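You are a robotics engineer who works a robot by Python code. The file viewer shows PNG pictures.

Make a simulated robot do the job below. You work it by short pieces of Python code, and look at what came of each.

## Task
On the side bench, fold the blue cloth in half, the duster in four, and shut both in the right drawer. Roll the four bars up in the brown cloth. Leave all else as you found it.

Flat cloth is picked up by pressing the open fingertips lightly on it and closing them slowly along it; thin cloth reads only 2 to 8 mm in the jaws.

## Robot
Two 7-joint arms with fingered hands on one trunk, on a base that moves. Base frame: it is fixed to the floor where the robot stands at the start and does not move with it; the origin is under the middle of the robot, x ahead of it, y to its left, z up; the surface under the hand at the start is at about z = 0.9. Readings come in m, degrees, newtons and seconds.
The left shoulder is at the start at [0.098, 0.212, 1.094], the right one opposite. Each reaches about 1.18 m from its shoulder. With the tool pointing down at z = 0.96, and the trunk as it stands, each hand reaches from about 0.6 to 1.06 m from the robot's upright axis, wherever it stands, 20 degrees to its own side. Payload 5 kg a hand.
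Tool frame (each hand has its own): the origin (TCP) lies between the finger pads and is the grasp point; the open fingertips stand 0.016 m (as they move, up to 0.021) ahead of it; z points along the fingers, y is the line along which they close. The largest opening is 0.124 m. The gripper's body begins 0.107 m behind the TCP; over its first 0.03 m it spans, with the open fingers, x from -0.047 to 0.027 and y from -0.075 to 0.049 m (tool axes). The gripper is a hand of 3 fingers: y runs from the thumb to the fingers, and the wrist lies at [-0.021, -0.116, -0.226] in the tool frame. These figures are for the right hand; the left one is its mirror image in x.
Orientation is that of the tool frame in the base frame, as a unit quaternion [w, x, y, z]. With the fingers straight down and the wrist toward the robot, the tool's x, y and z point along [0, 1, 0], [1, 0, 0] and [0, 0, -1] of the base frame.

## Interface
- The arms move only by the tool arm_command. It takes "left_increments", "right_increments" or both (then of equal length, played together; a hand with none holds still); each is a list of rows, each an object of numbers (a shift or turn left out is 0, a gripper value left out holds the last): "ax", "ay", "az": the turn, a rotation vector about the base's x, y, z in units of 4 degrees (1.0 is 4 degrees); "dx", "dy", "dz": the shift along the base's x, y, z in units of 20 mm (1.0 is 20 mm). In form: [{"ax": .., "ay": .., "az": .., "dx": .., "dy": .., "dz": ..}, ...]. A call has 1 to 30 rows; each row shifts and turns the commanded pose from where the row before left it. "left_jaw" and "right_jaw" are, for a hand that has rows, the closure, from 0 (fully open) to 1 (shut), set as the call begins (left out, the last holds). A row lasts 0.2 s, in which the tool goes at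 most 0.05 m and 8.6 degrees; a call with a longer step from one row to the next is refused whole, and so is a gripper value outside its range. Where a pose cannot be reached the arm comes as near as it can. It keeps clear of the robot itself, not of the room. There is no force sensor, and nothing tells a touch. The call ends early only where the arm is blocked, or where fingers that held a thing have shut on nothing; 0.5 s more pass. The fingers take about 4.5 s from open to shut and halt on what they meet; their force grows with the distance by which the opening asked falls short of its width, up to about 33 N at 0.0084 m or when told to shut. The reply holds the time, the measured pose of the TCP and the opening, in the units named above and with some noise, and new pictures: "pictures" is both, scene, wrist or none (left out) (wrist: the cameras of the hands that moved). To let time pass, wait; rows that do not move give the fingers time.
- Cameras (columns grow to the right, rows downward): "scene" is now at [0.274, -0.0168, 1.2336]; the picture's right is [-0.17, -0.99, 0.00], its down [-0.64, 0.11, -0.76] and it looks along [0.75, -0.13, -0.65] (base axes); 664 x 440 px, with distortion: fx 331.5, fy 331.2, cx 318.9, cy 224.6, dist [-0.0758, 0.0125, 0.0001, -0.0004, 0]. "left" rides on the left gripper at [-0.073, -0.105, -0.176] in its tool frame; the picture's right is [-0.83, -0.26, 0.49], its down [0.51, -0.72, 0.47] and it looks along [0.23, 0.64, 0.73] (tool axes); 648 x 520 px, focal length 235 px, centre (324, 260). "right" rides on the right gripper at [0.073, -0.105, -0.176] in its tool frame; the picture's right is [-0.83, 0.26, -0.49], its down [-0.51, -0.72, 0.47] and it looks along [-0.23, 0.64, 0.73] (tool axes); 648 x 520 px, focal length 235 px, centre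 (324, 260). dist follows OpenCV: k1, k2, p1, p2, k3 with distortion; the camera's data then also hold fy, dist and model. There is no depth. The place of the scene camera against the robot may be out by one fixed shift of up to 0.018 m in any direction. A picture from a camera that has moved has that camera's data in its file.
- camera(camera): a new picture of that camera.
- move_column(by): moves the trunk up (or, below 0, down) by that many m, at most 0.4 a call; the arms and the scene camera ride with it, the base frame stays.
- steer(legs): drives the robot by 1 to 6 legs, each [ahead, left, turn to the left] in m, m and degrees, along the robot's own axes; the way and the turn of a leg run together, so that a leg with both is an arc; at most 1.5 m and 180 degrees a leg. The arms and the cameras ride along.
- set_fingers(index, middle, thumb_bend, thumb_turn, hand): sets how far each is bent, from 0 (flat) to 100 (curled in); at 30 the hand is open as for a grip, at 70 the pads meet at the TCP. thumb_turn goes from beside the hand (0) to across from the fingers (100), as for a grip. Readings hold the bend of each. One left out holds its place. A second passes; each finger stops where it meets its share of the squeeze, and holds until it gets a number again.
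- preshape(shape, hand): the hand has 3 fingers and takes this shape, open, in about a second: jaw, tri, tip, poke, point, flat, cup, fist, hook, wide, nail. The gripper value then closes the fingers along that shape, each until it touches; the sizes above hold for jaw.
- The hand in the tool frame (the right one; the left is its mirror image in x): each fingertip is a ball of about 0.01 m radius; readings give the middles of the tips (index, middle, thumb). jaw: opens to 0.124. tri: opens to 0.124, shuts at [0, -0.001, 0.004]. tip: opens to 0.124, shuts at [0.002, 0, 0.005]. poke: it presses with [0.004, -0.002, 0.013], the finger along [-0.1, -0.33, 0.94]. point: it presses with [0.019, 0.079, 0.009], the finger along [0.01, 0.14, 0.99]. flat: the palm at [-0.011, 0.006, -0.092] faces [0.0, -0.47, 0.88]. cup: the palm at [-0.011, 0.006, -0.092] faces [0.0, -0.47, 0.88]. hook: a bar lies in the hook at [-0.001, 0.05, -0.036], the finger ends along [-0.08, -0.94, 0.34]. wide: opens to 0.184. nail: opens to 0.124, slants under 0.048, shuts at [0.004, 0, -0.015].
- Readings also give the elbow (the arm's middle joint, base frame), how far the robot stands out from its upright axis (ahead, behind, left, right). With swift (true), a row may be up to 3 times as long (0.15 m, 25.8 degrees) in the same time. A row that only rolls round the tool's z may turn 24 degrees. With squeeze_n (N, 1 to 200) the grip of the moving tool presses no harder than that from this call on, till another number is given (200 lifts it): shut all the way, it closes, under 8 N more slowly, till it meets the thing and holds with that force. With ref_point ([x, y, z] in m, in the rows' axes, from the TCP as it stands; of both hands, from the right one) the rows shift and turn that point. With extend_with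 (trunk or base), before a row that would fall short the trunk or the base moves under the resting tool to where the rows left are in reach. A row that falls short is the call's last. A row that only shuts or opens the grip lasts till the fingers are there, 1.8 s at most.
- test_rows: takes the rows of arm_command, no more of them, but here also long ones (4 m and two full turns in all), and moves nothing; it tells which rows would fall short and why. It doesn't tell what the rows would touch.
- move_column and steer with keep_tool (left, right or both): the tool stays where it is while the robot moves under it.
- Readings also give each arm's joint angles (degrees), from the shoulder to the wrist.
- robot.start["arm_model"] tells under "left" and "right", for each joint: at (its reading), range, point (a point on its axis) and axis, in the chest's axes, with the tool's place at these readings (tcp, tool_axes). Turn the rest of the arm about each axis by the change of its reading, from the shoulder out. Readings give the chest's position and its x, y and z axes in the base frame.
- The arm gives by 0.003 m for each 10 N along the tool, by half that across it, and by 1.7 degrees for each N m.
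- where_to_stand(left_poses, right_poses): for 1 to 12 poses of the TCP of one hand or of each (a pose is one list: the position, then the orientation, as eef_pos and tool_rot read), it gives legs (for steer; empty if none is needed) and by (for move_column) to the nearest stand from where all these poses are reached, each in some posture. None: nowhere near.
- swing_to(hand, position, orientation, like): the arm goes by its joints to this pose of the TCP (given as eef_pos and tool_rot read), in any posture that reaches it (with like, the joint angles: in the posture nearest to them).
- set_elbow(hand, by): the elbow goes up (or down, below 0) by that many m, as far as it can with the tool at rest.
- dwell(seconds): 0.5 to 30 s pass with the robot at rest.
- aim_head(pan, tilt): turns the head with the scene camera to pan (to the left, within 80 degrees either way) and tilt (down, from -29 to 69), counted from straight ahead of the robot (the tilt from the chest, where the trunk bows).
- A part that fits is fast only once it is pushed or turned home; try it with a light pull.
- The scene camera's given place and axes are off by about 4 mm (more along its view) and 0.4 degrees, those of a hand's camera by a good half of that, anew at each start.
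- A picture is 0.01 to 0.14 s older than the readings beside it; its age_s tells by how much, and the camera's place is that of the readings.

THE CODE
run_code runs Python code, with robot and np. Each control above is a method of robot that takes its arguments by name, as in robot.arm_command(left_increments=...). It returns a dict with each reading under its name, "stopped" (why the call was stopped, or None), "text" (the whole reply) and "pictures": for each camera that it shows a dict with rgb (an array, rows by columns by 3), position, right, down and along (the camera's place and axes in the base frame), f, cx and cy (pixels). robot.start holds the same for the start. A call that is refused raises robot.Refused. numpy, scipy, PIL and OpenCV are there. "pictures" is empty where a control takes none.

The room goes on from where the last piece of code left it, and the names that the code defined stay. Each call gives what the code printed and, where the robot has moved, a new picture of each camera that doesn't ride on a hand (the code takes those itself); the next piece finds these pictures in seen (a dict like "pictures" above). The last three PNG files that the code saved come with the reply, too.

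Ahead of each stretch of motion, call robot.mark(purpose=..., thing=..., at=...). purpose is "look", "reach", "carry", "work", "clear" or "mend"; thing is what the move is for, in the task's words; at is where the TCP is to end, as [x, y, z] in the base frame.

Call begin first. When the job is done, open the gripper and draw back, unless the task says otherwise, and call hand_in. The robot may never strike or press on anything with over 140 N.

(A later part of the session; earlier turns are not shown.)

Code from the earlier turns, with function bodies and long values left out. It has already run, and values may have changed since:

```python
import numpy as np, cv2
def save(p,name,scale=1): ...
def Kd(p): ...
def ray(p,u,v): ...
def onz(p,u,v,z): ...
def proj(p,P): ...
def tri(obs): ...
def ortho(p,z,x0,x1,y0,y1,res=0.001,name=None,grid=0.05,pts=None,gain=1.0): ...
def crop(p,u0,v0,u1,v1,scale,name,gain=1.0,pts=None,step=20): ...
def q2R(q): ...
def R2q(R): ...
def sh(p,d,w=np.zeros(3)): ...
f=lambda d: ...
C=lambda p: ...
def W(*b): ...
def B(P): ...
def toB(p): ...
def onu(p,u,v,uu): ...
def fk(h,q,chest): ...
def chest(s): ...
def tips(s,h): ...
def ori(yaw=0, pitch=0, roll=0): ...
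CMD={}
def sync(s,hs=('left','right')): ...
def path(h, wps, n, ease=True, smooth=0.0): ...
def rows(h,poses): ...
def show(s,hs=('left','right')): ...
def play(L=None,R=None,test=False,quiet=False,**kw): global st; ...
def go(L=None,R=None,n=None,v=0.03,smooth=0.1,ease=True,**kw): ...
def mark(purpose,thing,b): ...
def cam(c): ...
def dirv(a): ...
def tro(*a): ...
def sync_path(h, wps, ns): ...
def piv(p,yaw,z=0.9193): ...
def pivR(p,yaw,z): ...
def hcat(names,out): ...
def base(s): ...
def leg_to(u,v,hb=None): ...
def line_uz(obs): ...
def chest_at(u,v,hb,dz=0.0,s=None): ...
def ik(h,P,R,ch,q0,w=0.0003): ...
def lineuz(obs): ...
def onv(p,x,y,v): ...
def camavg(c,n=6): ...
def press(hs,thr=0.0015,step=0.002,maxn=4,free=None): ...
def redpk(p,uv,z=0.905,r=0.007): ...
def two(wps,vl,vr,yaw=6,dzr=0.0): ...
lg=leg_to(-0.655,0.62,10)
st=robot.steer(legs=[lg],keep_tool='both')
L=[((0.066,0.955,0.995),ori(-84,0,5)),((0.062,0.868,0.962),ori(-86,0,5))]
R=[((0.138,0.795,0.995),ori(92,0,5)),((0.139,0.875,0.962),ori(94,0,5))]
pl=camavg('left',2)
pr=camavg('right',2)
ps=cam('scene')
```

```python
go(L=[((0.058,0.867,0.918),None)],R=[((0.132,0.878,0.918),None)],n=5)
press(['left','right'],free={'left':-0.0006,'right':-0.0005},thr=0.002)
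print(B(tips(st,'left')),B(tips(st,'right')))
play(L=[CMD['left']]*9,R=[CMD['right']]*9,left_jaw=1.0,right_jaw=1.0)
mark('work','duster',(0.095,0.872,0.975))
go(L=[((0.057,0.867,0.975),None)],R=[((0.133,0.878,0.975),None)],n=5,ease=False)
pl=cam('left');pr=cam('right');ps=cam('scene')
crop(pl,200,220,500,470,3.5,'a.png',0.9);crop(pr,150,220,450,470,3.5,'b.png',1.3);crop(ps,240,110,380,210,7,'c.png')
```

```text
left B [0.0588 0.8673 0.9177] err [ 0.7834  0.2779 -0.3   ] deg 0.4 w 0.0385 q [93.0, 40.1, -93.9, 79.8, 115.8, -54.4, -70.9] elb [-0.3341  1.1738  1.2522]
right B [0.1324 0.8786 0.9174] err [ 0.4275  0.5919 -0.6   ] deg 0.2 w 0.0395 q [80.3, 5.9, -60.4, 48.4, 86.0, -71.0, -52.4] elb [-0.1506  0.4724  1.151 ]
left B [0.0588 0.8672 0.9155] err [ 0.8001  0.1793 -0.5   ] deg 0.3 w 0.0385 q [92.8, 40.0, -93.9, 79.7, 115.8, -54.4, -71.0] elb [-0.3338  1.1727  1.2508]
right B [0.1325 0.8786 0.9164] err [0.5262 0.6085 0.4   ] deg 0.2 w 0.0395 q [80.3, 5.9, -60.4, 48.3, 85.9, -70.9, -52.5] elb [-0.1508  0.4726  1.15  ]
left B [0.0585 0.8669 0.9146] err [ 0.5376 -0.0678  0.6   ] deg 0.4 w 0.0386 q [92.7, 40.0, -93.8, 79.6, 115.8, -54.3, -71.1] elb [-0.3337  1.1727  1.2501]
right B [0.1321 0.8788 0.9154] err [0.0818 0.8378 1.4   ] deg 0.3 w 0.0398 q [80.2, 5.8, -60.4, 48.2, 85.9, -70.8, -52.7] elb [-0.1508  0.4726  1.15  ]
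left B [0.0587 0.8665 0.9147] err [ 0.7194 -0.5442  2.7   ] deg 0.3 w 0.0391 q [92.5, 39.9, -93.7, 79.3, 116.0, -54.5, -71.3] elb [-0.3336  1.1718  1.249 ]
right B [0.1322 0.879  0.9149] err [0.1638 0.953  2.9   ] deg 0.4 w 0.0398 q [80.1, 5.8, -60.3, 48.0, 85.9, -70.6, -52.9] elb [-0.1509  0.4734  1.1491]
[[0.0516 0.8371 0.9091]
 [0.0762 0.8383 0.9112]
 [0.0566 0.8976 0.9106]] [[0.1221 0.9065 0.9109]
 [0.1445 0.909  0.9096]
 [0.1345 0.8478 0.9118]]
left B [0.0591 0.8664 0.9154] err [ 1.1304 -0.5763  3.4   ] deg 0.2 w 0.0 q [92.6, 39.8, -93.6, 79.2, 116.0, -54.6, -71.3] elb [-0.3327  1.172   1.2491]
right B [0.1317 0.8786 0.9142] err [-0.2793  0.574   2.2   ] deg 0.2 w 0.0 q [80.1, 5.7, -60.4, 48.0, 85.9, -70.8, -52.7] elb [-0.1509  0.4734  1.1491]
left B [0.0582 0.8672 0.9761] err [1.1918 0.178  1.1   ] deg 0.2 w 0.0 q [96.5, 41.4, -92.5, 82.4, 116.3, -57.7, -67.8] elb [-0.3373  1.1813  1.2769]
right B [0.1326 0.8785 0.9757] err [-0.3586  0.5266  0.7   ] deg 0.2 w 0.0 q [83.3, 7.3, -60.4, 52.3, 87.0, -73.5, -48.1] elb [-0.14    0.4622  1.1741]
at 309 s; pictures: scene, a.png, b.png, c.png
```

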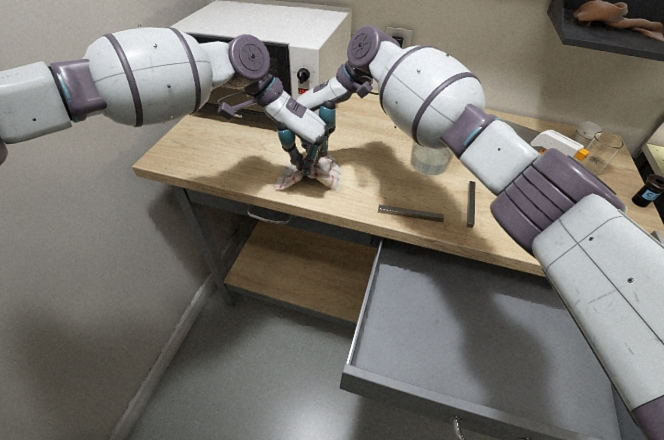

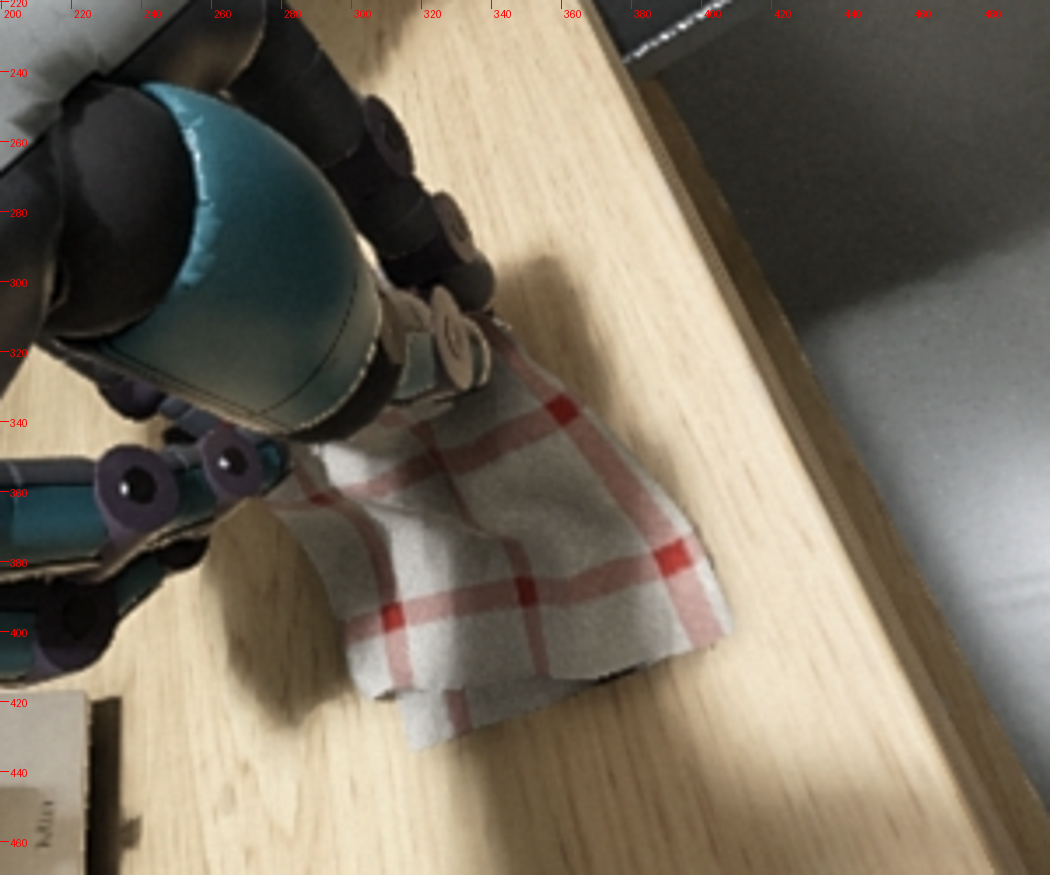

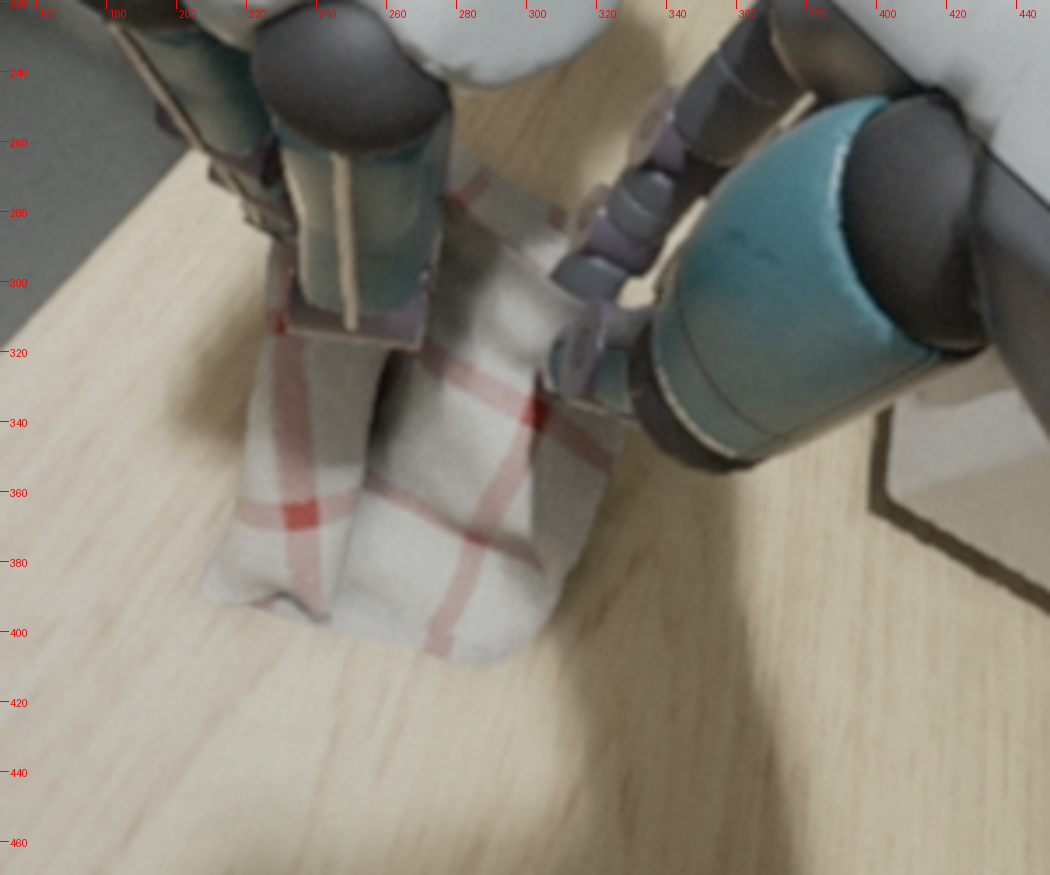

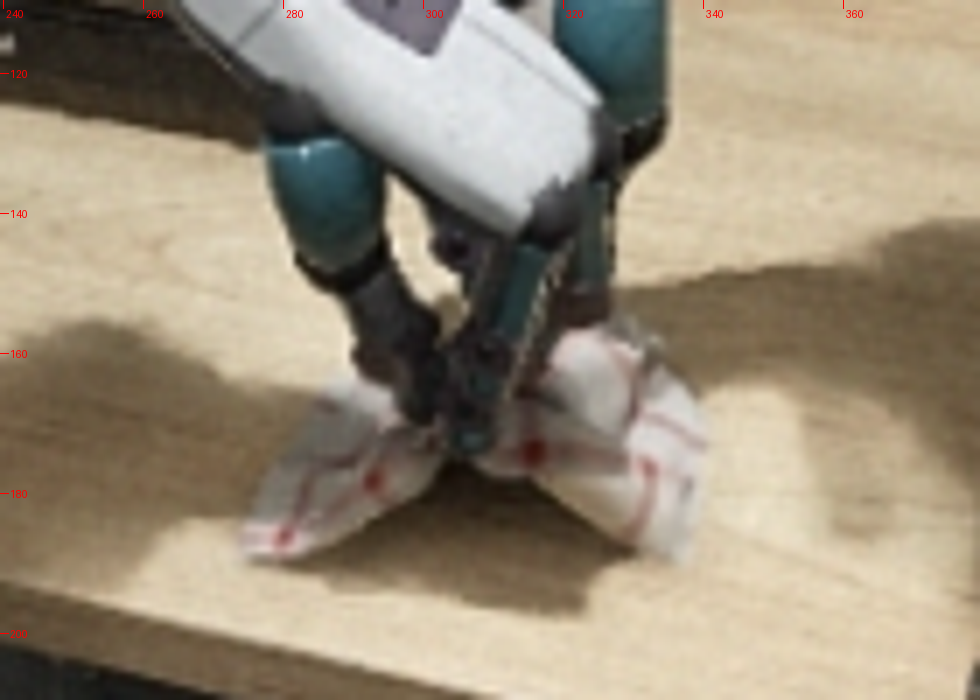

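```python
mark('carry','duster',(-0.05,0.76,1.05))
go(L=[((0.055,0.865,1.04),None),((-0.085,0.755,1.05),ori(-88,0,5))],R=[((0.131,0.876,1.04),None),((-0.008,0.76,1.05),ori(92,0,5))],n=12,smooth=0.15)
pl=cam('left');pr=cam('right');ps=cam('scene')
crop(pl,200,220,500,470,3.5,'a.png',0.9);crop(pr,150,220,450,470,3.5,'b.png',1.3);c=proj(ps,(-0.05,0.76,1.0)).astype(int);crop(ps,c[0]-60,c[1]-50,c[0]+60,c[1]+50,8,'c.png')
```

```text
left B [-0.0832  0.7551  1.0497] err [ 1.7756  0.0796 -0.3   ] deg 0.4 w 0.0 q [104.3, 46.6, -96.7, 111.3, 107.1, -50.6, -43.3] elb [-0.3667  1.2109  1.33  ]
right B [-0.0071  0.7615  1.0496] err [ 0.8628  1.5324 -0.4   ] deg 0.1 w 0.0 q [77.3, 29.7, -58.6, 95.8, 86.4, -75.9, -24.3] elb [-0.1689  0.2737  1.154 ]
at 313 s; pictures: scene, a.png, b.png, c.png
```

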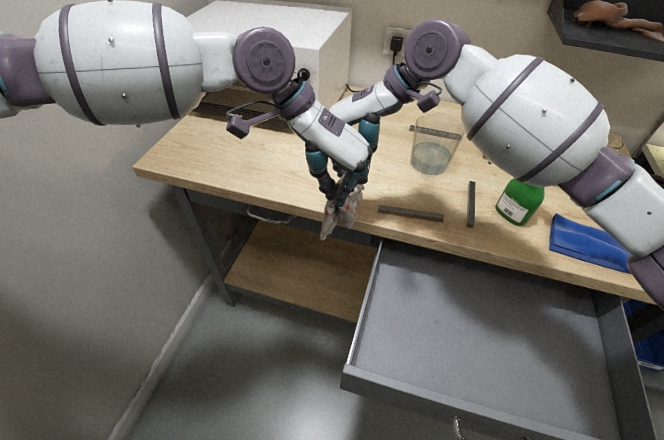

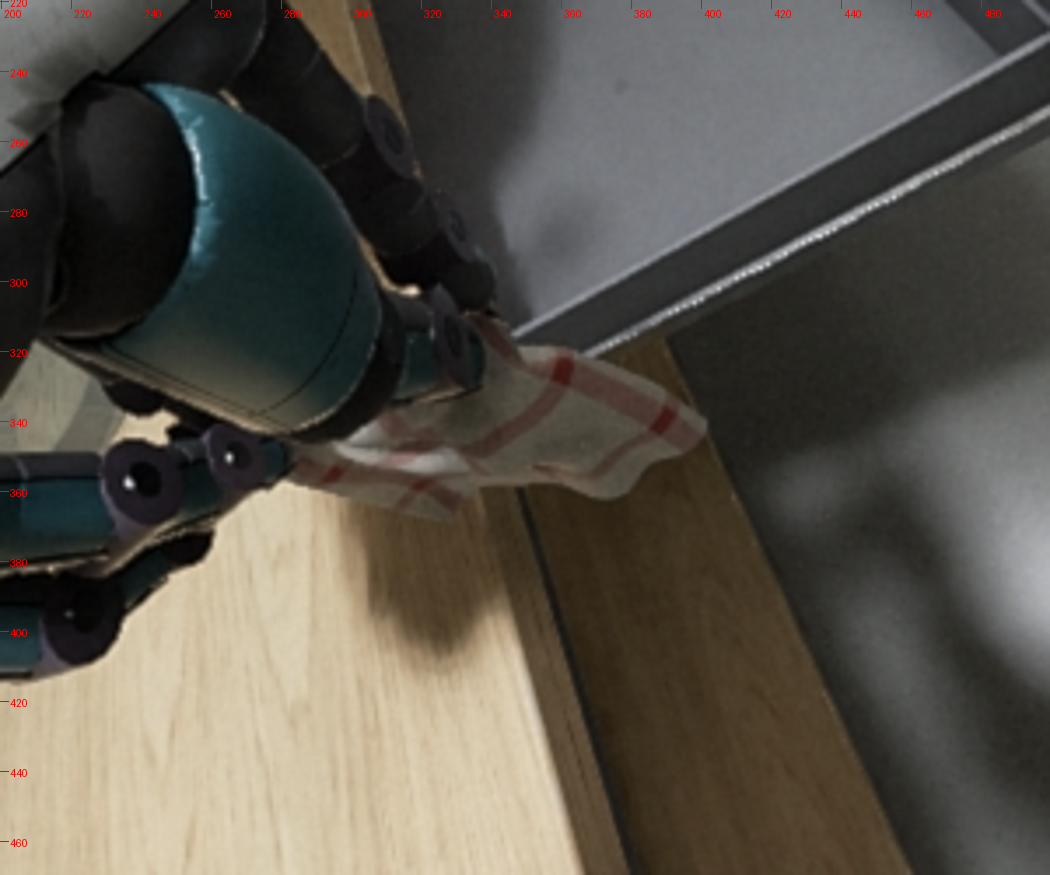

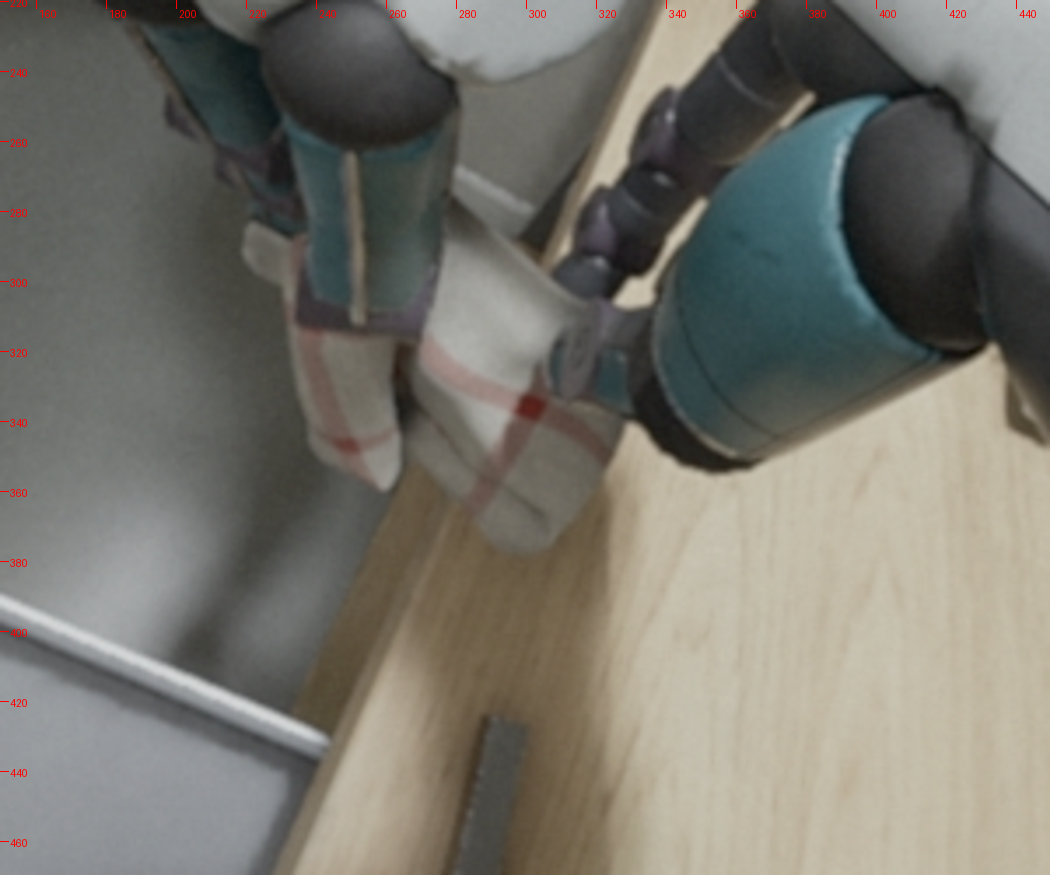

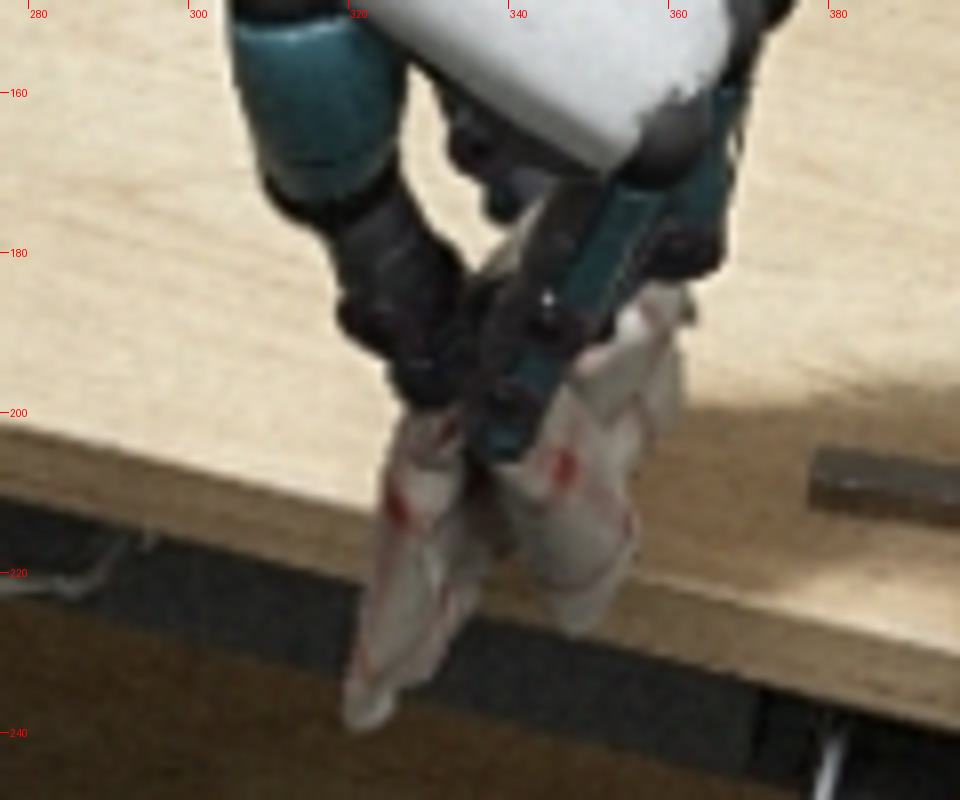

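```python
def pair(wps,un=-0.205,uf=-0.128):
    return [((un,v,z),ori(-90,-p,5)) for v,z,p in wps],[((uf,v+0.002,z),ori(90,p,5)) for v,z,p in wps]
L1,R1=pair([(0.64,0.98,3),(0.60,0.90,12)])
L2,R2=pair([(0.585,0.872,14),(0.55,0.853,17),(0.475,0.795,24),(0.455,0.784,25)])
go(L=L1+L2,R=R1+R2,n=26,smooth=0.08,test=True)
for h,w in (('left',L1+L2),('right',R1+R2)):
    q=st[h+'_joint angles']
    for P,R in path(h,w,12,False,0.0):
        q,e,pts=ik(h,B(P),R,chest(st),q)
        fa=np.linspace(pts[3],pts[5],20);i=np.argmin(abs(fa[:,0]+0.31))
        print(h,B(P).round(3),q.round(0),'%.4f'%e,'elb',pts[3].round(2),'wr',pts[5].round(2))
```

```text
every row is in reach
left fingertips at the last pose, as now bent (base frame): [[0.308, 0.044, 0.775], [0.336, 0.044, 0.782], [0.321, 0.055, 0.784]]
right fingertips at the last pose, as now bent (base frame): [[0.387, 0.044, 0.783], [0.411, 0.034, 0.78], [0.391, 0.027, 0.776]]
left [-0.11   0.731  1.035] [104.  46. -99. 115. 102. -48. -37.] 0.0000 elb [-0.36  1.21  1.33] wr [-0.11  0.84  1.26]
left [-0.136  0.706  1.02 ] [ 104.   44. -100.  119.   97.  -47.  -31.] 0.0000 elb [-0.35  1.2   1.32] wr [-0.14  0.82  1.25]
left [-0.161  0.682  1.005] [ 103.   42. -102.  122.   91.  -45.  -25.] 0.0000 elb [-0.34  1.19  1.32] wr [-0.16  0.79  1.24]
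left [-0.187  0.657  0.991] [ 102.   40. -103.  124.   85.  -45.  -18.] 0.0000 elb [-0.32  1.17  1.31] wr [-0.19  0.76  1.22]
left [-0.205  0.635  0.97 ] [ 101.   37. -104.  125.   79.  -45.  -12.] 0.0000 elb [-0.31  1.15  1.3 ] wr [-0.2   0.73  1.2 ]
left [-0.205  0.618  0.936] [  99.   32. -106.  123.   73.  -48.   -7.] 0.0000 elb [-0.28  1.12  1.28] wr [-0.2   0.7   1.18]
left [-0.205  0.601  0.902] [  97.   27. -108.  120.   69.  -50.   -4.] 0.0000 elb [-0.26  1.09  1.27] wr [-0.2   0.67  1.15]
left [-0.205  0.581  0.87 ] [  95.   23. -109.  117.   66.  -52.   -1.] 0.0000 elb [-0.25  1.06  1.25] wr [-0.2   0.64  1.12]
left [-0.205  0.548  0.851] [  94.   17. -110.  113.   65.  -54.    1.] 0.0000 elb [-0.23  1.01  1.24] wr [-0.2   0.59  1.1 ]
left [-0.205  0.517  0.828] [  93.   11. -111.  108.   64.  -56.    3.] 0.0000 elb [-0.22  0.97  1.22] wr [-0.2   0.55  1.08]
left [-0.205  0.487  0.804] [  91.    6. -112.  103.   64.  -58.    4.] 0.0000 elb [-0.21  0.92  1.21] wr [-0.2   0.51  1.06]
left [-0.205  0.455  0.784] [  89.    0. -112.   98.   64.  -59.    4.] 0.0000 elb [-0.21  0.88  1.19] wr [-0.2   0.46  1.04]
right [-0.033  0.735  1.035] [ 74.  34. -58. 102.  86. -74. -23.] 0.0000 elb [-0.19  0.24  1.14] wr [0.01 0.62 1.26]
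right [-0.059  0.71   1.02 ] [ 71.  38. -57. 107.  86. -72. -22.] 0.0000 elb [-0.21  0.21  1.13] wr [-0.02  0.59  1.24]
right [-0.084  0.685  1.006] [ 68.  42. -57. 112.  85. -70. -22.] 0.0000 elb [-0.23  0.17  1.13] wr [-0.04  0.56  1.22]
right [-0.109  0.661  0.991] [ 65.  46. -56. 116.  85. -68. -22.] 0.0000 elb [-0.26  0.14  1.13] wr [-0.07  0.54  1.21]
right [-0.128  0.638  0.971] [ 61.  50. -56. 119.  85. -64. -24.] 0.0000 elb [-0.28  0.11  1.12] wr [-0.09  0.51  1.19]
right [-0.128  0.62   0.937] [ 56.  53. -55. 117.  88. -58. -31.] 0.0000 elb [-0.31  0.09  1.11] wr [-0.09  0.48  1.14]
right [-0.128  0.603  0.903] [ 50.  55. -53. 115.  93. -53. -40.] 0.0000 elb [-0.34  0.08  1.11] wr [-0.09  0.44  1.1 ]
right [-0.128  0.584  0.87 ] [ 46.  56. -52. 112.  97. -50. -49.] 0.0000 elb [-0.36  0.07  1.1 ] wr [-0.09  0.42  1.06]
right [-0.128  0.55   0.852] [ 41.  58. -49. 109. 105. -49. -59.] 0.0000 elb [-0.38  0.05  1.1 ] wr [-0.09  0.37  1.03]
right [-0.128  0.52   0.828] [ 36.  59. -46. 106. 112. -49. -69.] 0.0000 elb [-0.4   0.04  1.1 ] wr [-0.09  0.33  1.  ]
right [-0.128  0.489  0.805] [ 31.  59. -42. 102. 118. -51. -79.] 0.0000 elb [-0.42  0.04  1.09] wr [-0.09  0.3   0.96]
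right [-0.128  0.457  0.784] [ 28.  60. -39.  97. 124. -54. -87.] 0.0000 elb [-0.44  0.03  1.09] wr [-0.09  0.26  0.94]
at 313 s; pictures: scene
```

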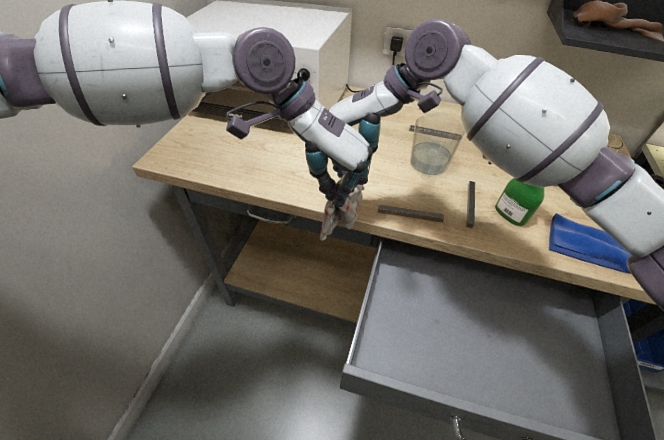

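```python
mark('carry','duster',(-0.165,0.455,0.784))
go(L=L1,R=R1,n=11,smooth=0.2)
pl=cam('left');pr=cam('right');ps=cam('scene')
crop(pl,200,220,500,470,3.5,'a.png',1.3);crop(pr,150,220,450,470,3.5,'b.png',1.6);c=proj(ps,(-0.165,0.60,0.84)).astype(int);crop(ps,c[0]-60,c[1]-50,c[0]+60,c[1]+50,8,'c.png',1.3)
```

```text
left B [-0.2036  0.6001  0.9008] err [1.3919 0.0833 0.8   ] deg 0.2 w 0.0 q [99.1, 26.3, -109.3, 119.9, 69.8, -48.6, -3.5] elb [-0.2574  1.0864  1.277 ]
right B [-0.1272  0.603   0.8996] err [ 0.7658  1.0349 -0.4   ] deg 0.2 w 0.0 q [50.0, 54.6, -53.0, 114.5, 92.6, -53.0, -40.8] elb [-0.34    0.0794  1.1041]
at 317 s; pictures: scene, a.png, b.png, c.png
```

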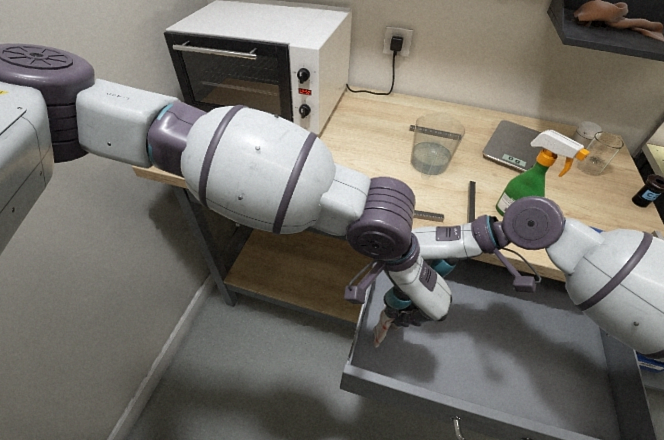

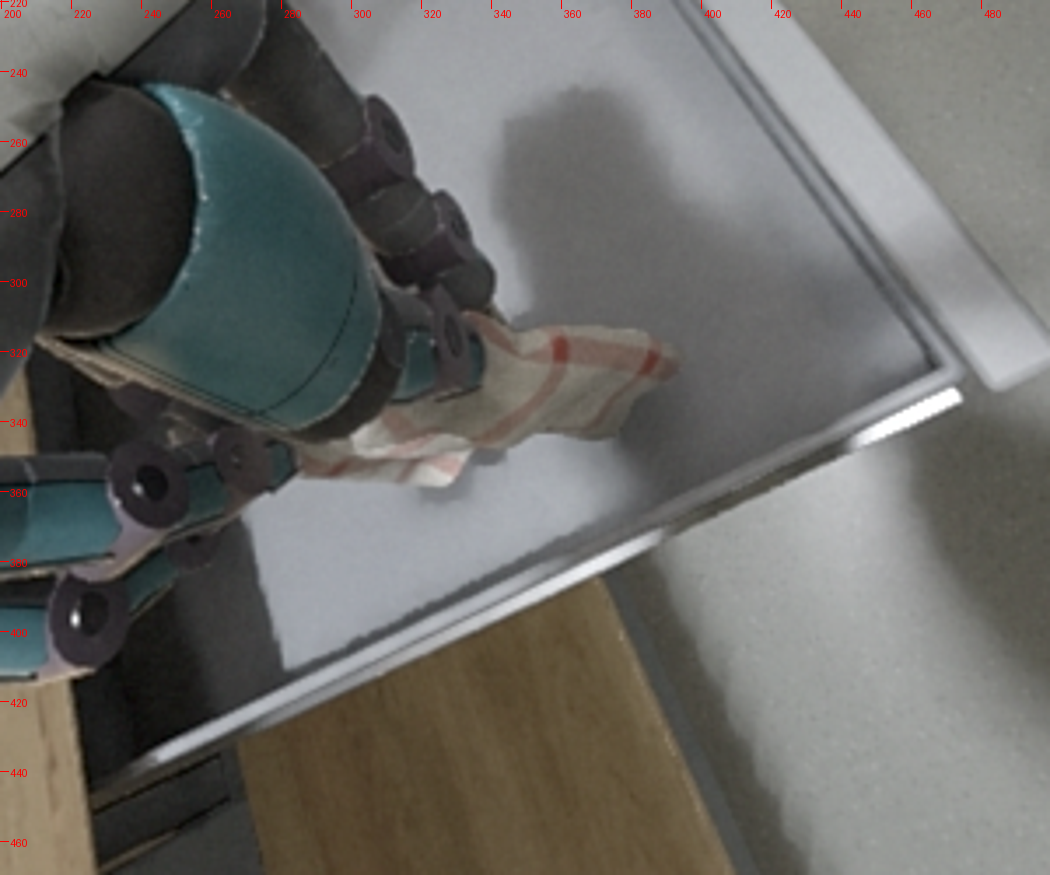

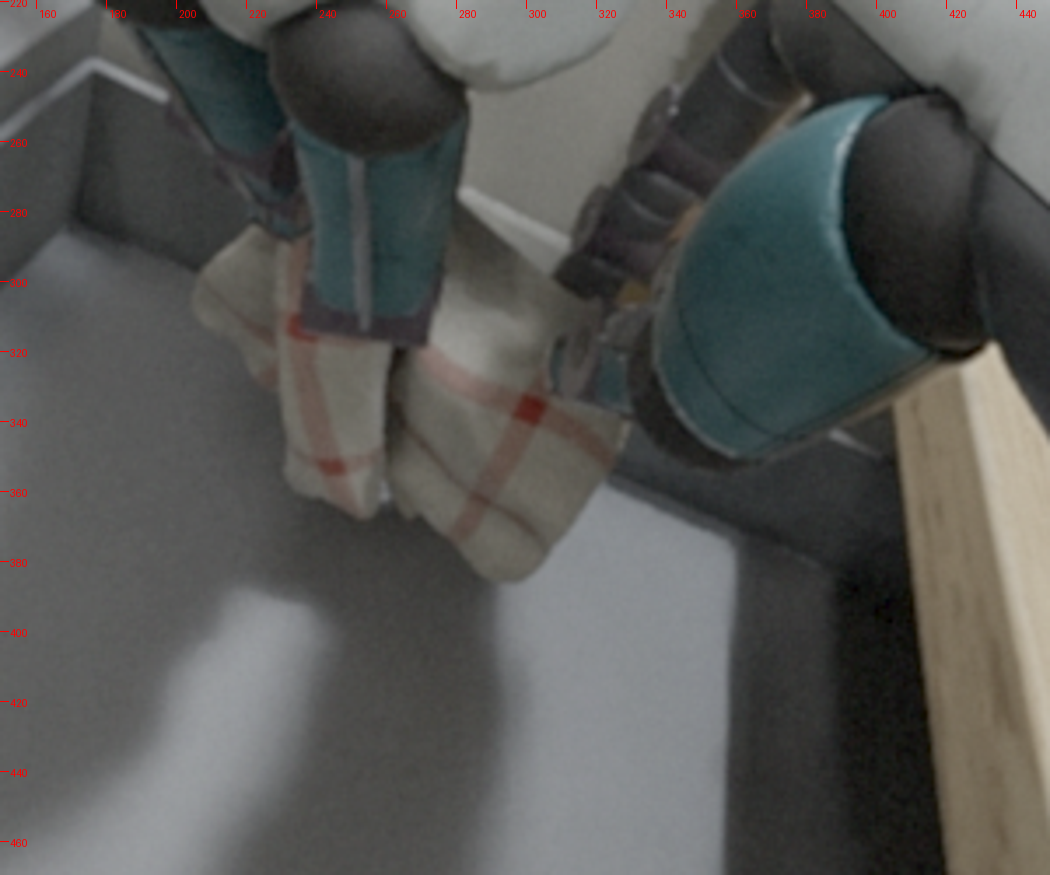

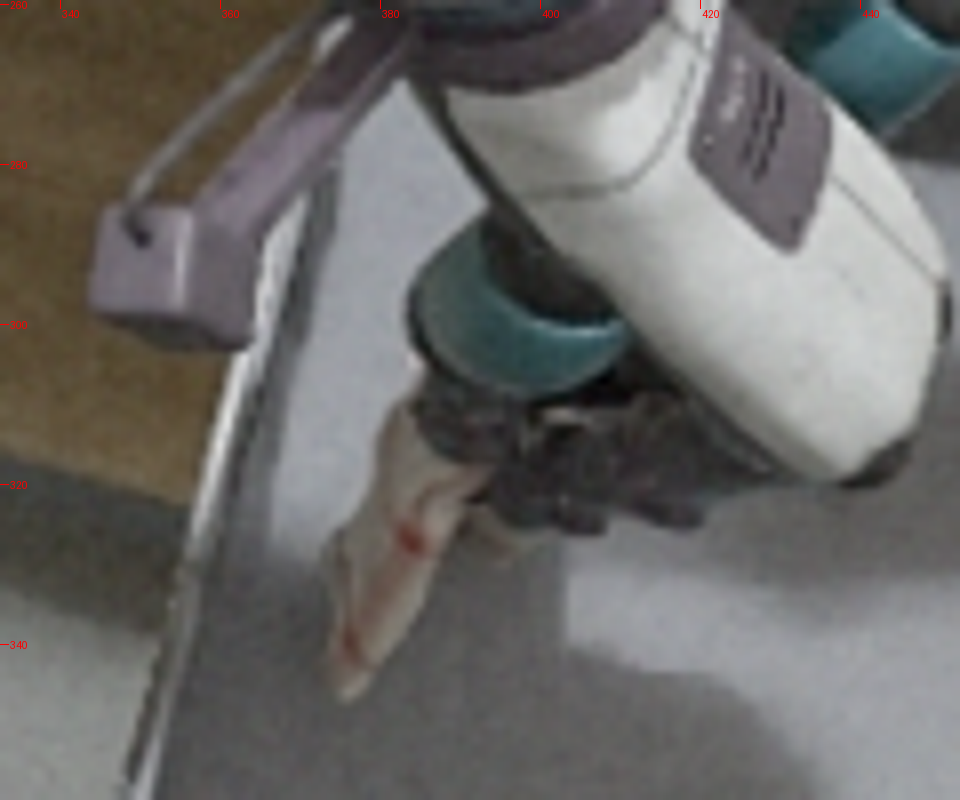

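```python
print('Lcrease',tri([(pl,393,323),(ps,376,346),(pr,205,300)]))
print('Lcross1',tri([(pl,359.5,319),(ps,384,327)]),tri([(pl,385.5,322),(ps,376.5,340)]))
pr=camavg('right',6);crop(pr,190,270,340,400,7,'b.png',1.8,step=10)
pl=camavg('left',4);crop(pl,270,290,410,380,8,'a.png',1.3,step=10)
for x,y in ((232,357),(254,366),(268,366),(294,385),(244,353),(234,313),(301,336)):
    o,w=ray(pr,x,y);print((x,y),[ (o+w*(v-o[1])/w[1]).round(3) for v in (0.56,0.58)])
```

```text
Lcrease (array([-0.2352,  0.6212,  0.8053]), [0.0035, 0.0037, 0.0004])
Lcross1 (array([-0.2201,  0.6155,  0.8679]), [0.0017, 0.0017]) (array([-0.2325,  0.6221,  0.8281]), [0.0019, 0.0019])
(232, 357) [array([-0.18,  0.56,  0.84]), array([-0.18 ,  0.58 ,  0.796])]
(254, 366) [array([-0.16 ,  0.56 ,  0.841]), array([-0.155,  0.58 ,  0.796])]
(268, 366) [array([-0.15 ,  0.56 ,  0.851]), array([-0.142,  0.58 ,  0.808])]
(294, 385) [array([-0.118,  0.56 ,  0.837]), array([-0.105,  0.58 ,  0.791])]
(244, 353) [array([-0.173,  0.56 ,  0.855]), array([-0.171,  0.58 ,  0.814])]
(234, 313) [array([-0.194,  0.56 ,  0.903]), array([-0.196,  0.58 ,  0.871])]
(301, 336) [array([-0.145,  0.56 ,  0.911]), array([-0.137,  0.58 ,  0.882])]
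at 317 s; pictures: b.png, a.png
```

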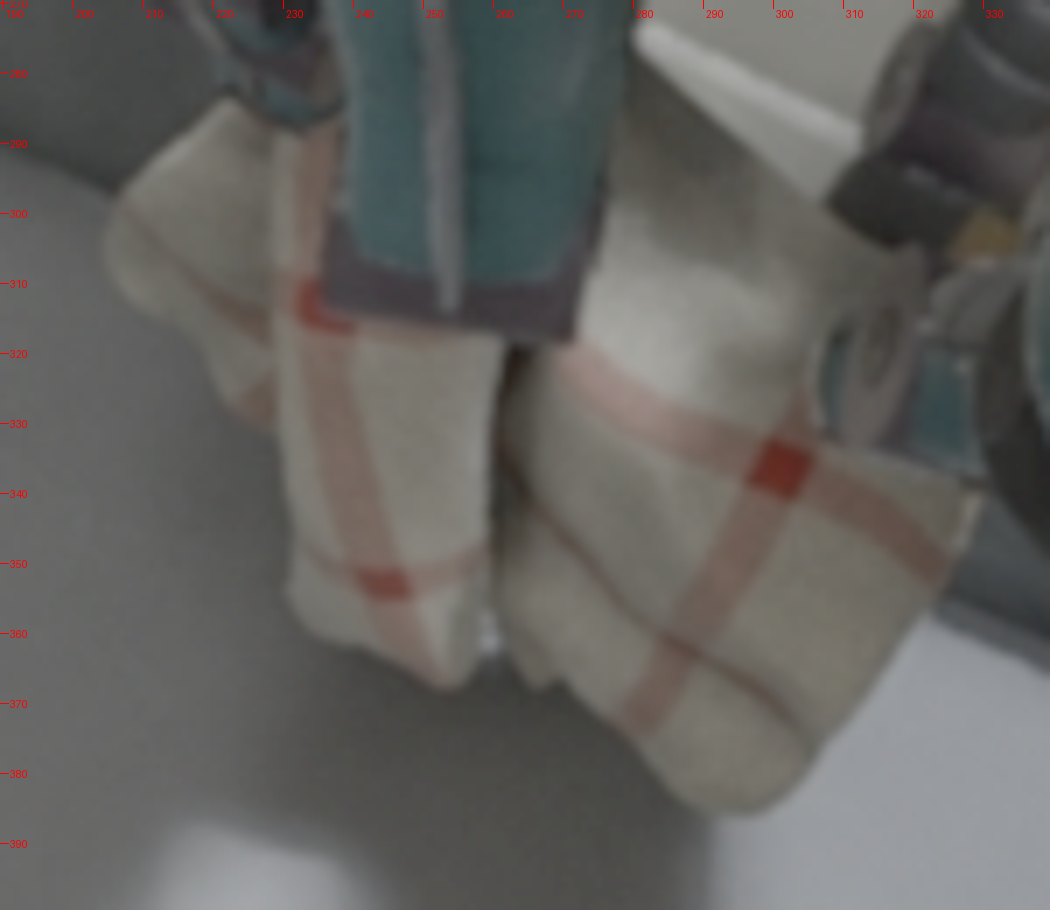

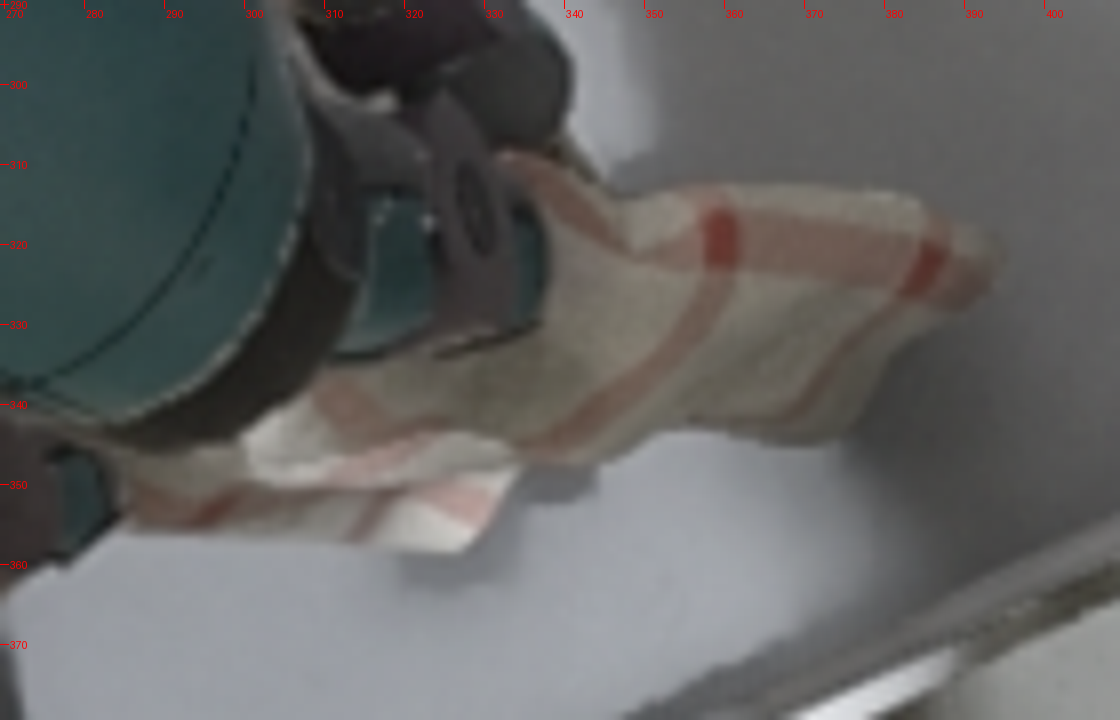

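```python
go(L=[((-0.213,0.60,0.872),ori(-102,-13,2))],R=[((-0.127,0.602,0.872),ori(82,13,5))],n=5)
pr=camavg('right',4);crop(pr,170,260,340,410,6,'b.png',1.8,step=10)
pl=camavg('left',2);crop(pl,250,290,420,400,6,'a.png',1.3,step=10)
ps=cam('scene');c=proj(ps,(-0.165,0.60,0.82)).astype(int);crop(ps,c[0]-60,c[1]-50,c[0]+60,c[1]+50,8,'c.png',1.3)
```

```text
left B [-0.2107  0.5994  0.8727] err [ 2.3077 -0.6053  0.7   ] deg 0.2 w 0.0 q [98.3, 24.0, -111.3, 115.6, 79.3, -48.0, -20.4] elb [-0.2496  1.0695  1.27  ]
right B [-0.1278  0.6025  0.8716] err [-0.7593  0.5406 -0.4   ] deg 0.3 w 0.0 q [46.0, 55.5, -53.1, 115.3, 86.5, -45.8, -34.2] elb [-0.3579  0.0715  1.096 ]
at 318 s; pictures: scene, b.png, a.png, c.png
```

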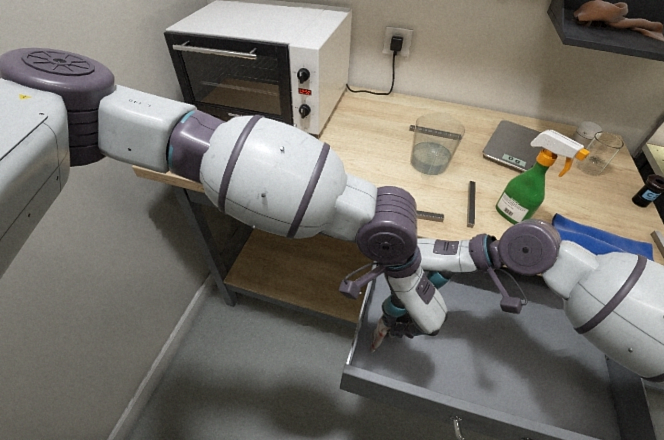

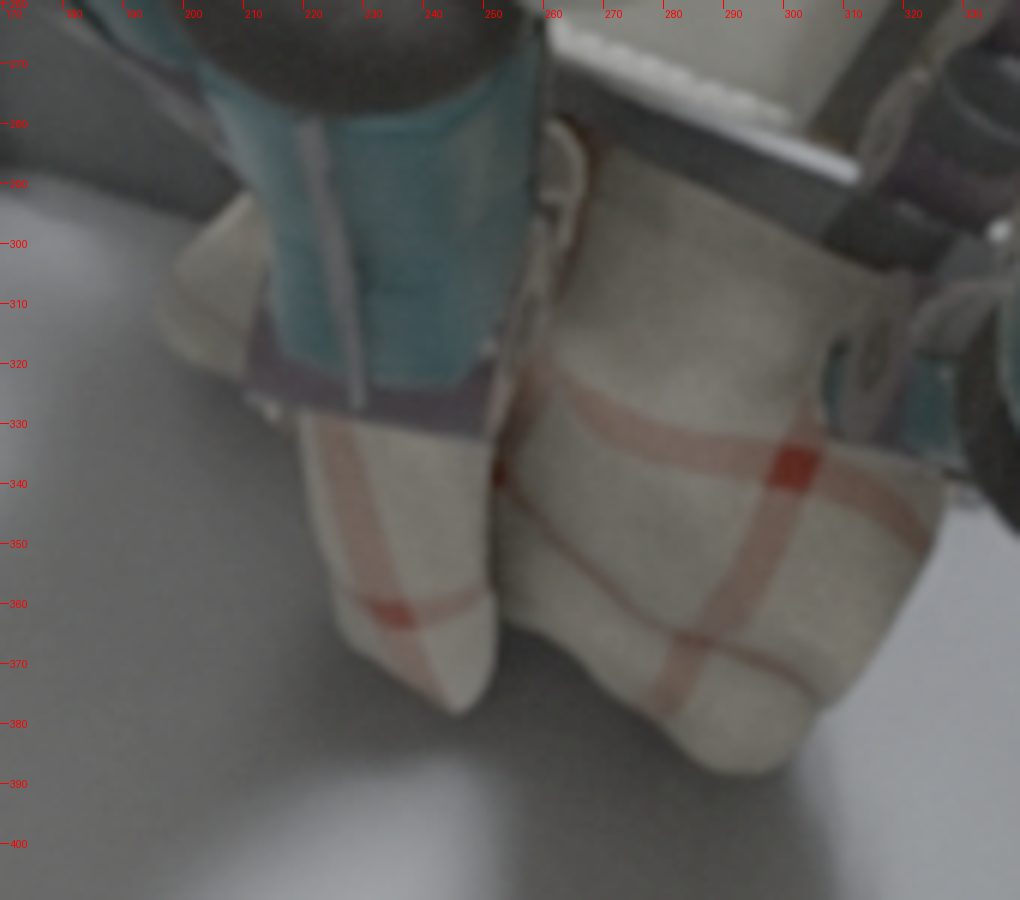

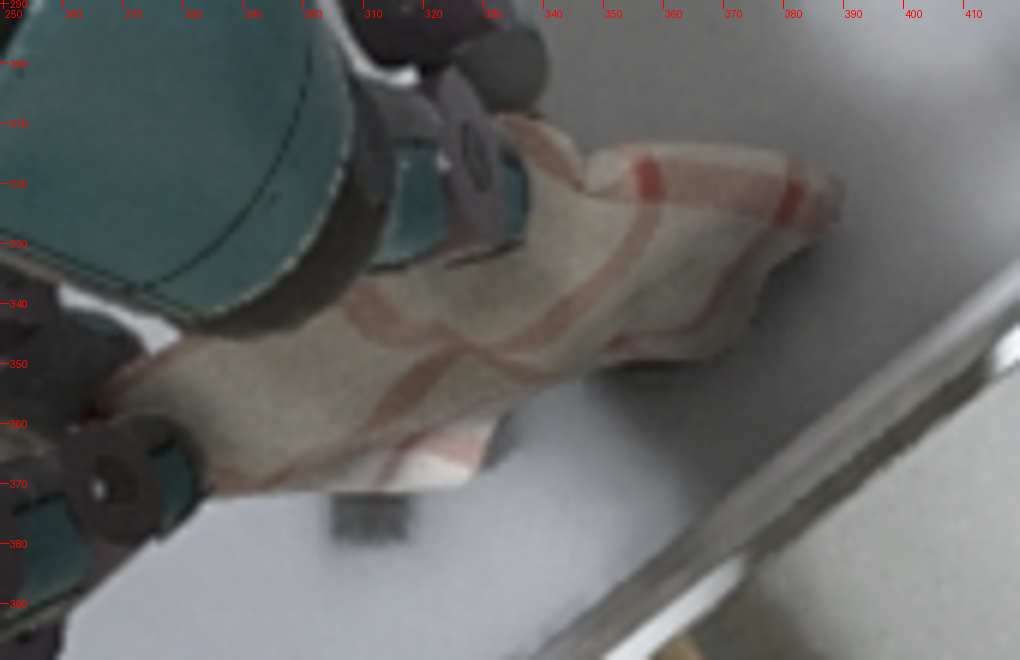

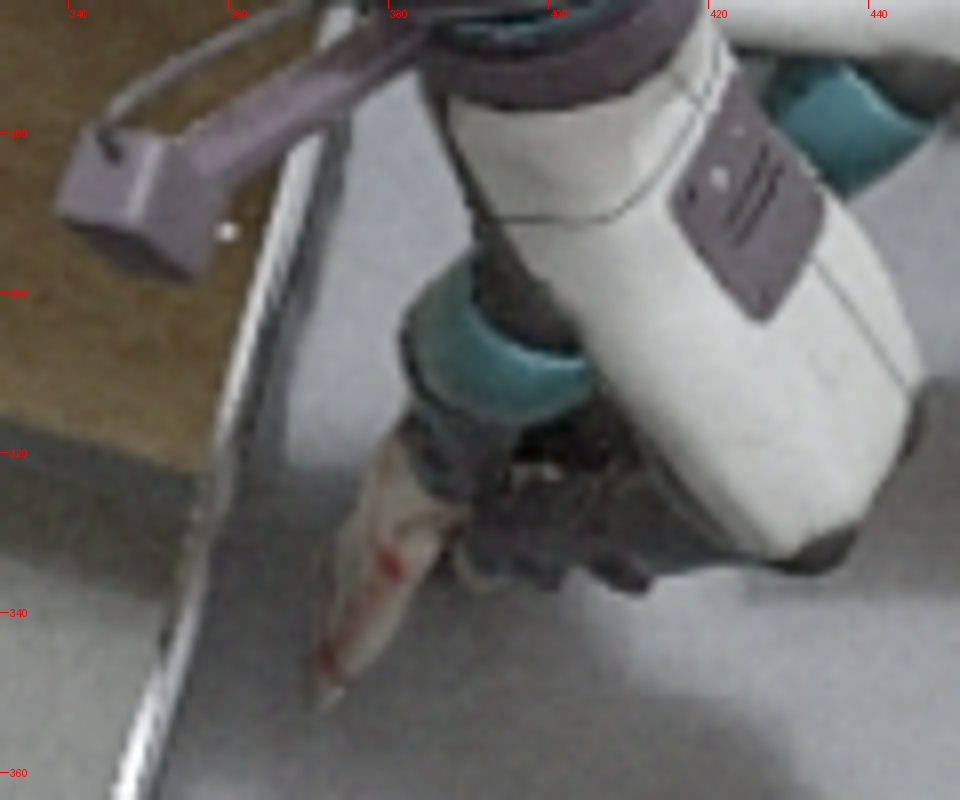

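```python
wps=[(0.592,0.862,28),(0.57,0.843,30),(0.535,0.828,30),(0.478,0.791,30),(0.458,0.786,30)]
L=[((-0.213,v,z),ori(-102,-p,2)) for v,z,p in wps];R=[((-0.127,v+0.002,z),ori(82,p,5)) for v,z,p in wps]
r=go(L=L,R=R,n=16,smooth=0.06,test=True)
if 'every row is in reach' in r['text']:
    go(L=L,R=R,n=16,smooth=0.06)
pr=camavg('right',4);crop(pr,150,180,370,400,4.5,'b.png',1.8,step=20)
pl=camavg('left',2);crop(pl,230,280,480,480,4,'a.png',1.3,step=20)
ps=cam('scene');c=proj(ps,(-0.165,0.52,0.77)).astype(int);crop(ps,c[0]-70,c[1]-50,c[0]+70,c[1]+50,7,'c.png',1.3)
```

```text
every row is in reach
left fingertips at the last pose, as now bent (base frame): [[0.301, 0.05, 0.778], [0.328, 0.045, 0.784], [0.315, 0.059, 0.787]]
right fingertips at the last pose, as now bent (base frame): [[0.39, 0.048, 0.786], [0.413, 0.035, 0.783], [0.391, 0.031, 0.777]]
left B [-0.2103  0.4577  0.7864] err [ 2.6974 -0.3167  0.4   ] deg 0.3 w 0.0 q [89.0, -2.1, -111.7, 95.3, 70.1, -64.3, -9.2] elb [-0.2049  0.8589  1.1921]
right B [-0.1285  0.4603  0.7856] err [-1.5029  0.3337 -0.4   ] deg 0.3 w 0.0 q [20.5, 59.3, -33.7, 98.9, 128.9, -47.5, -89.8] elb [-0.4683  0.0284  1.0821]
at 322 s; pictures: scene, b.png, a.png, c.png
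```

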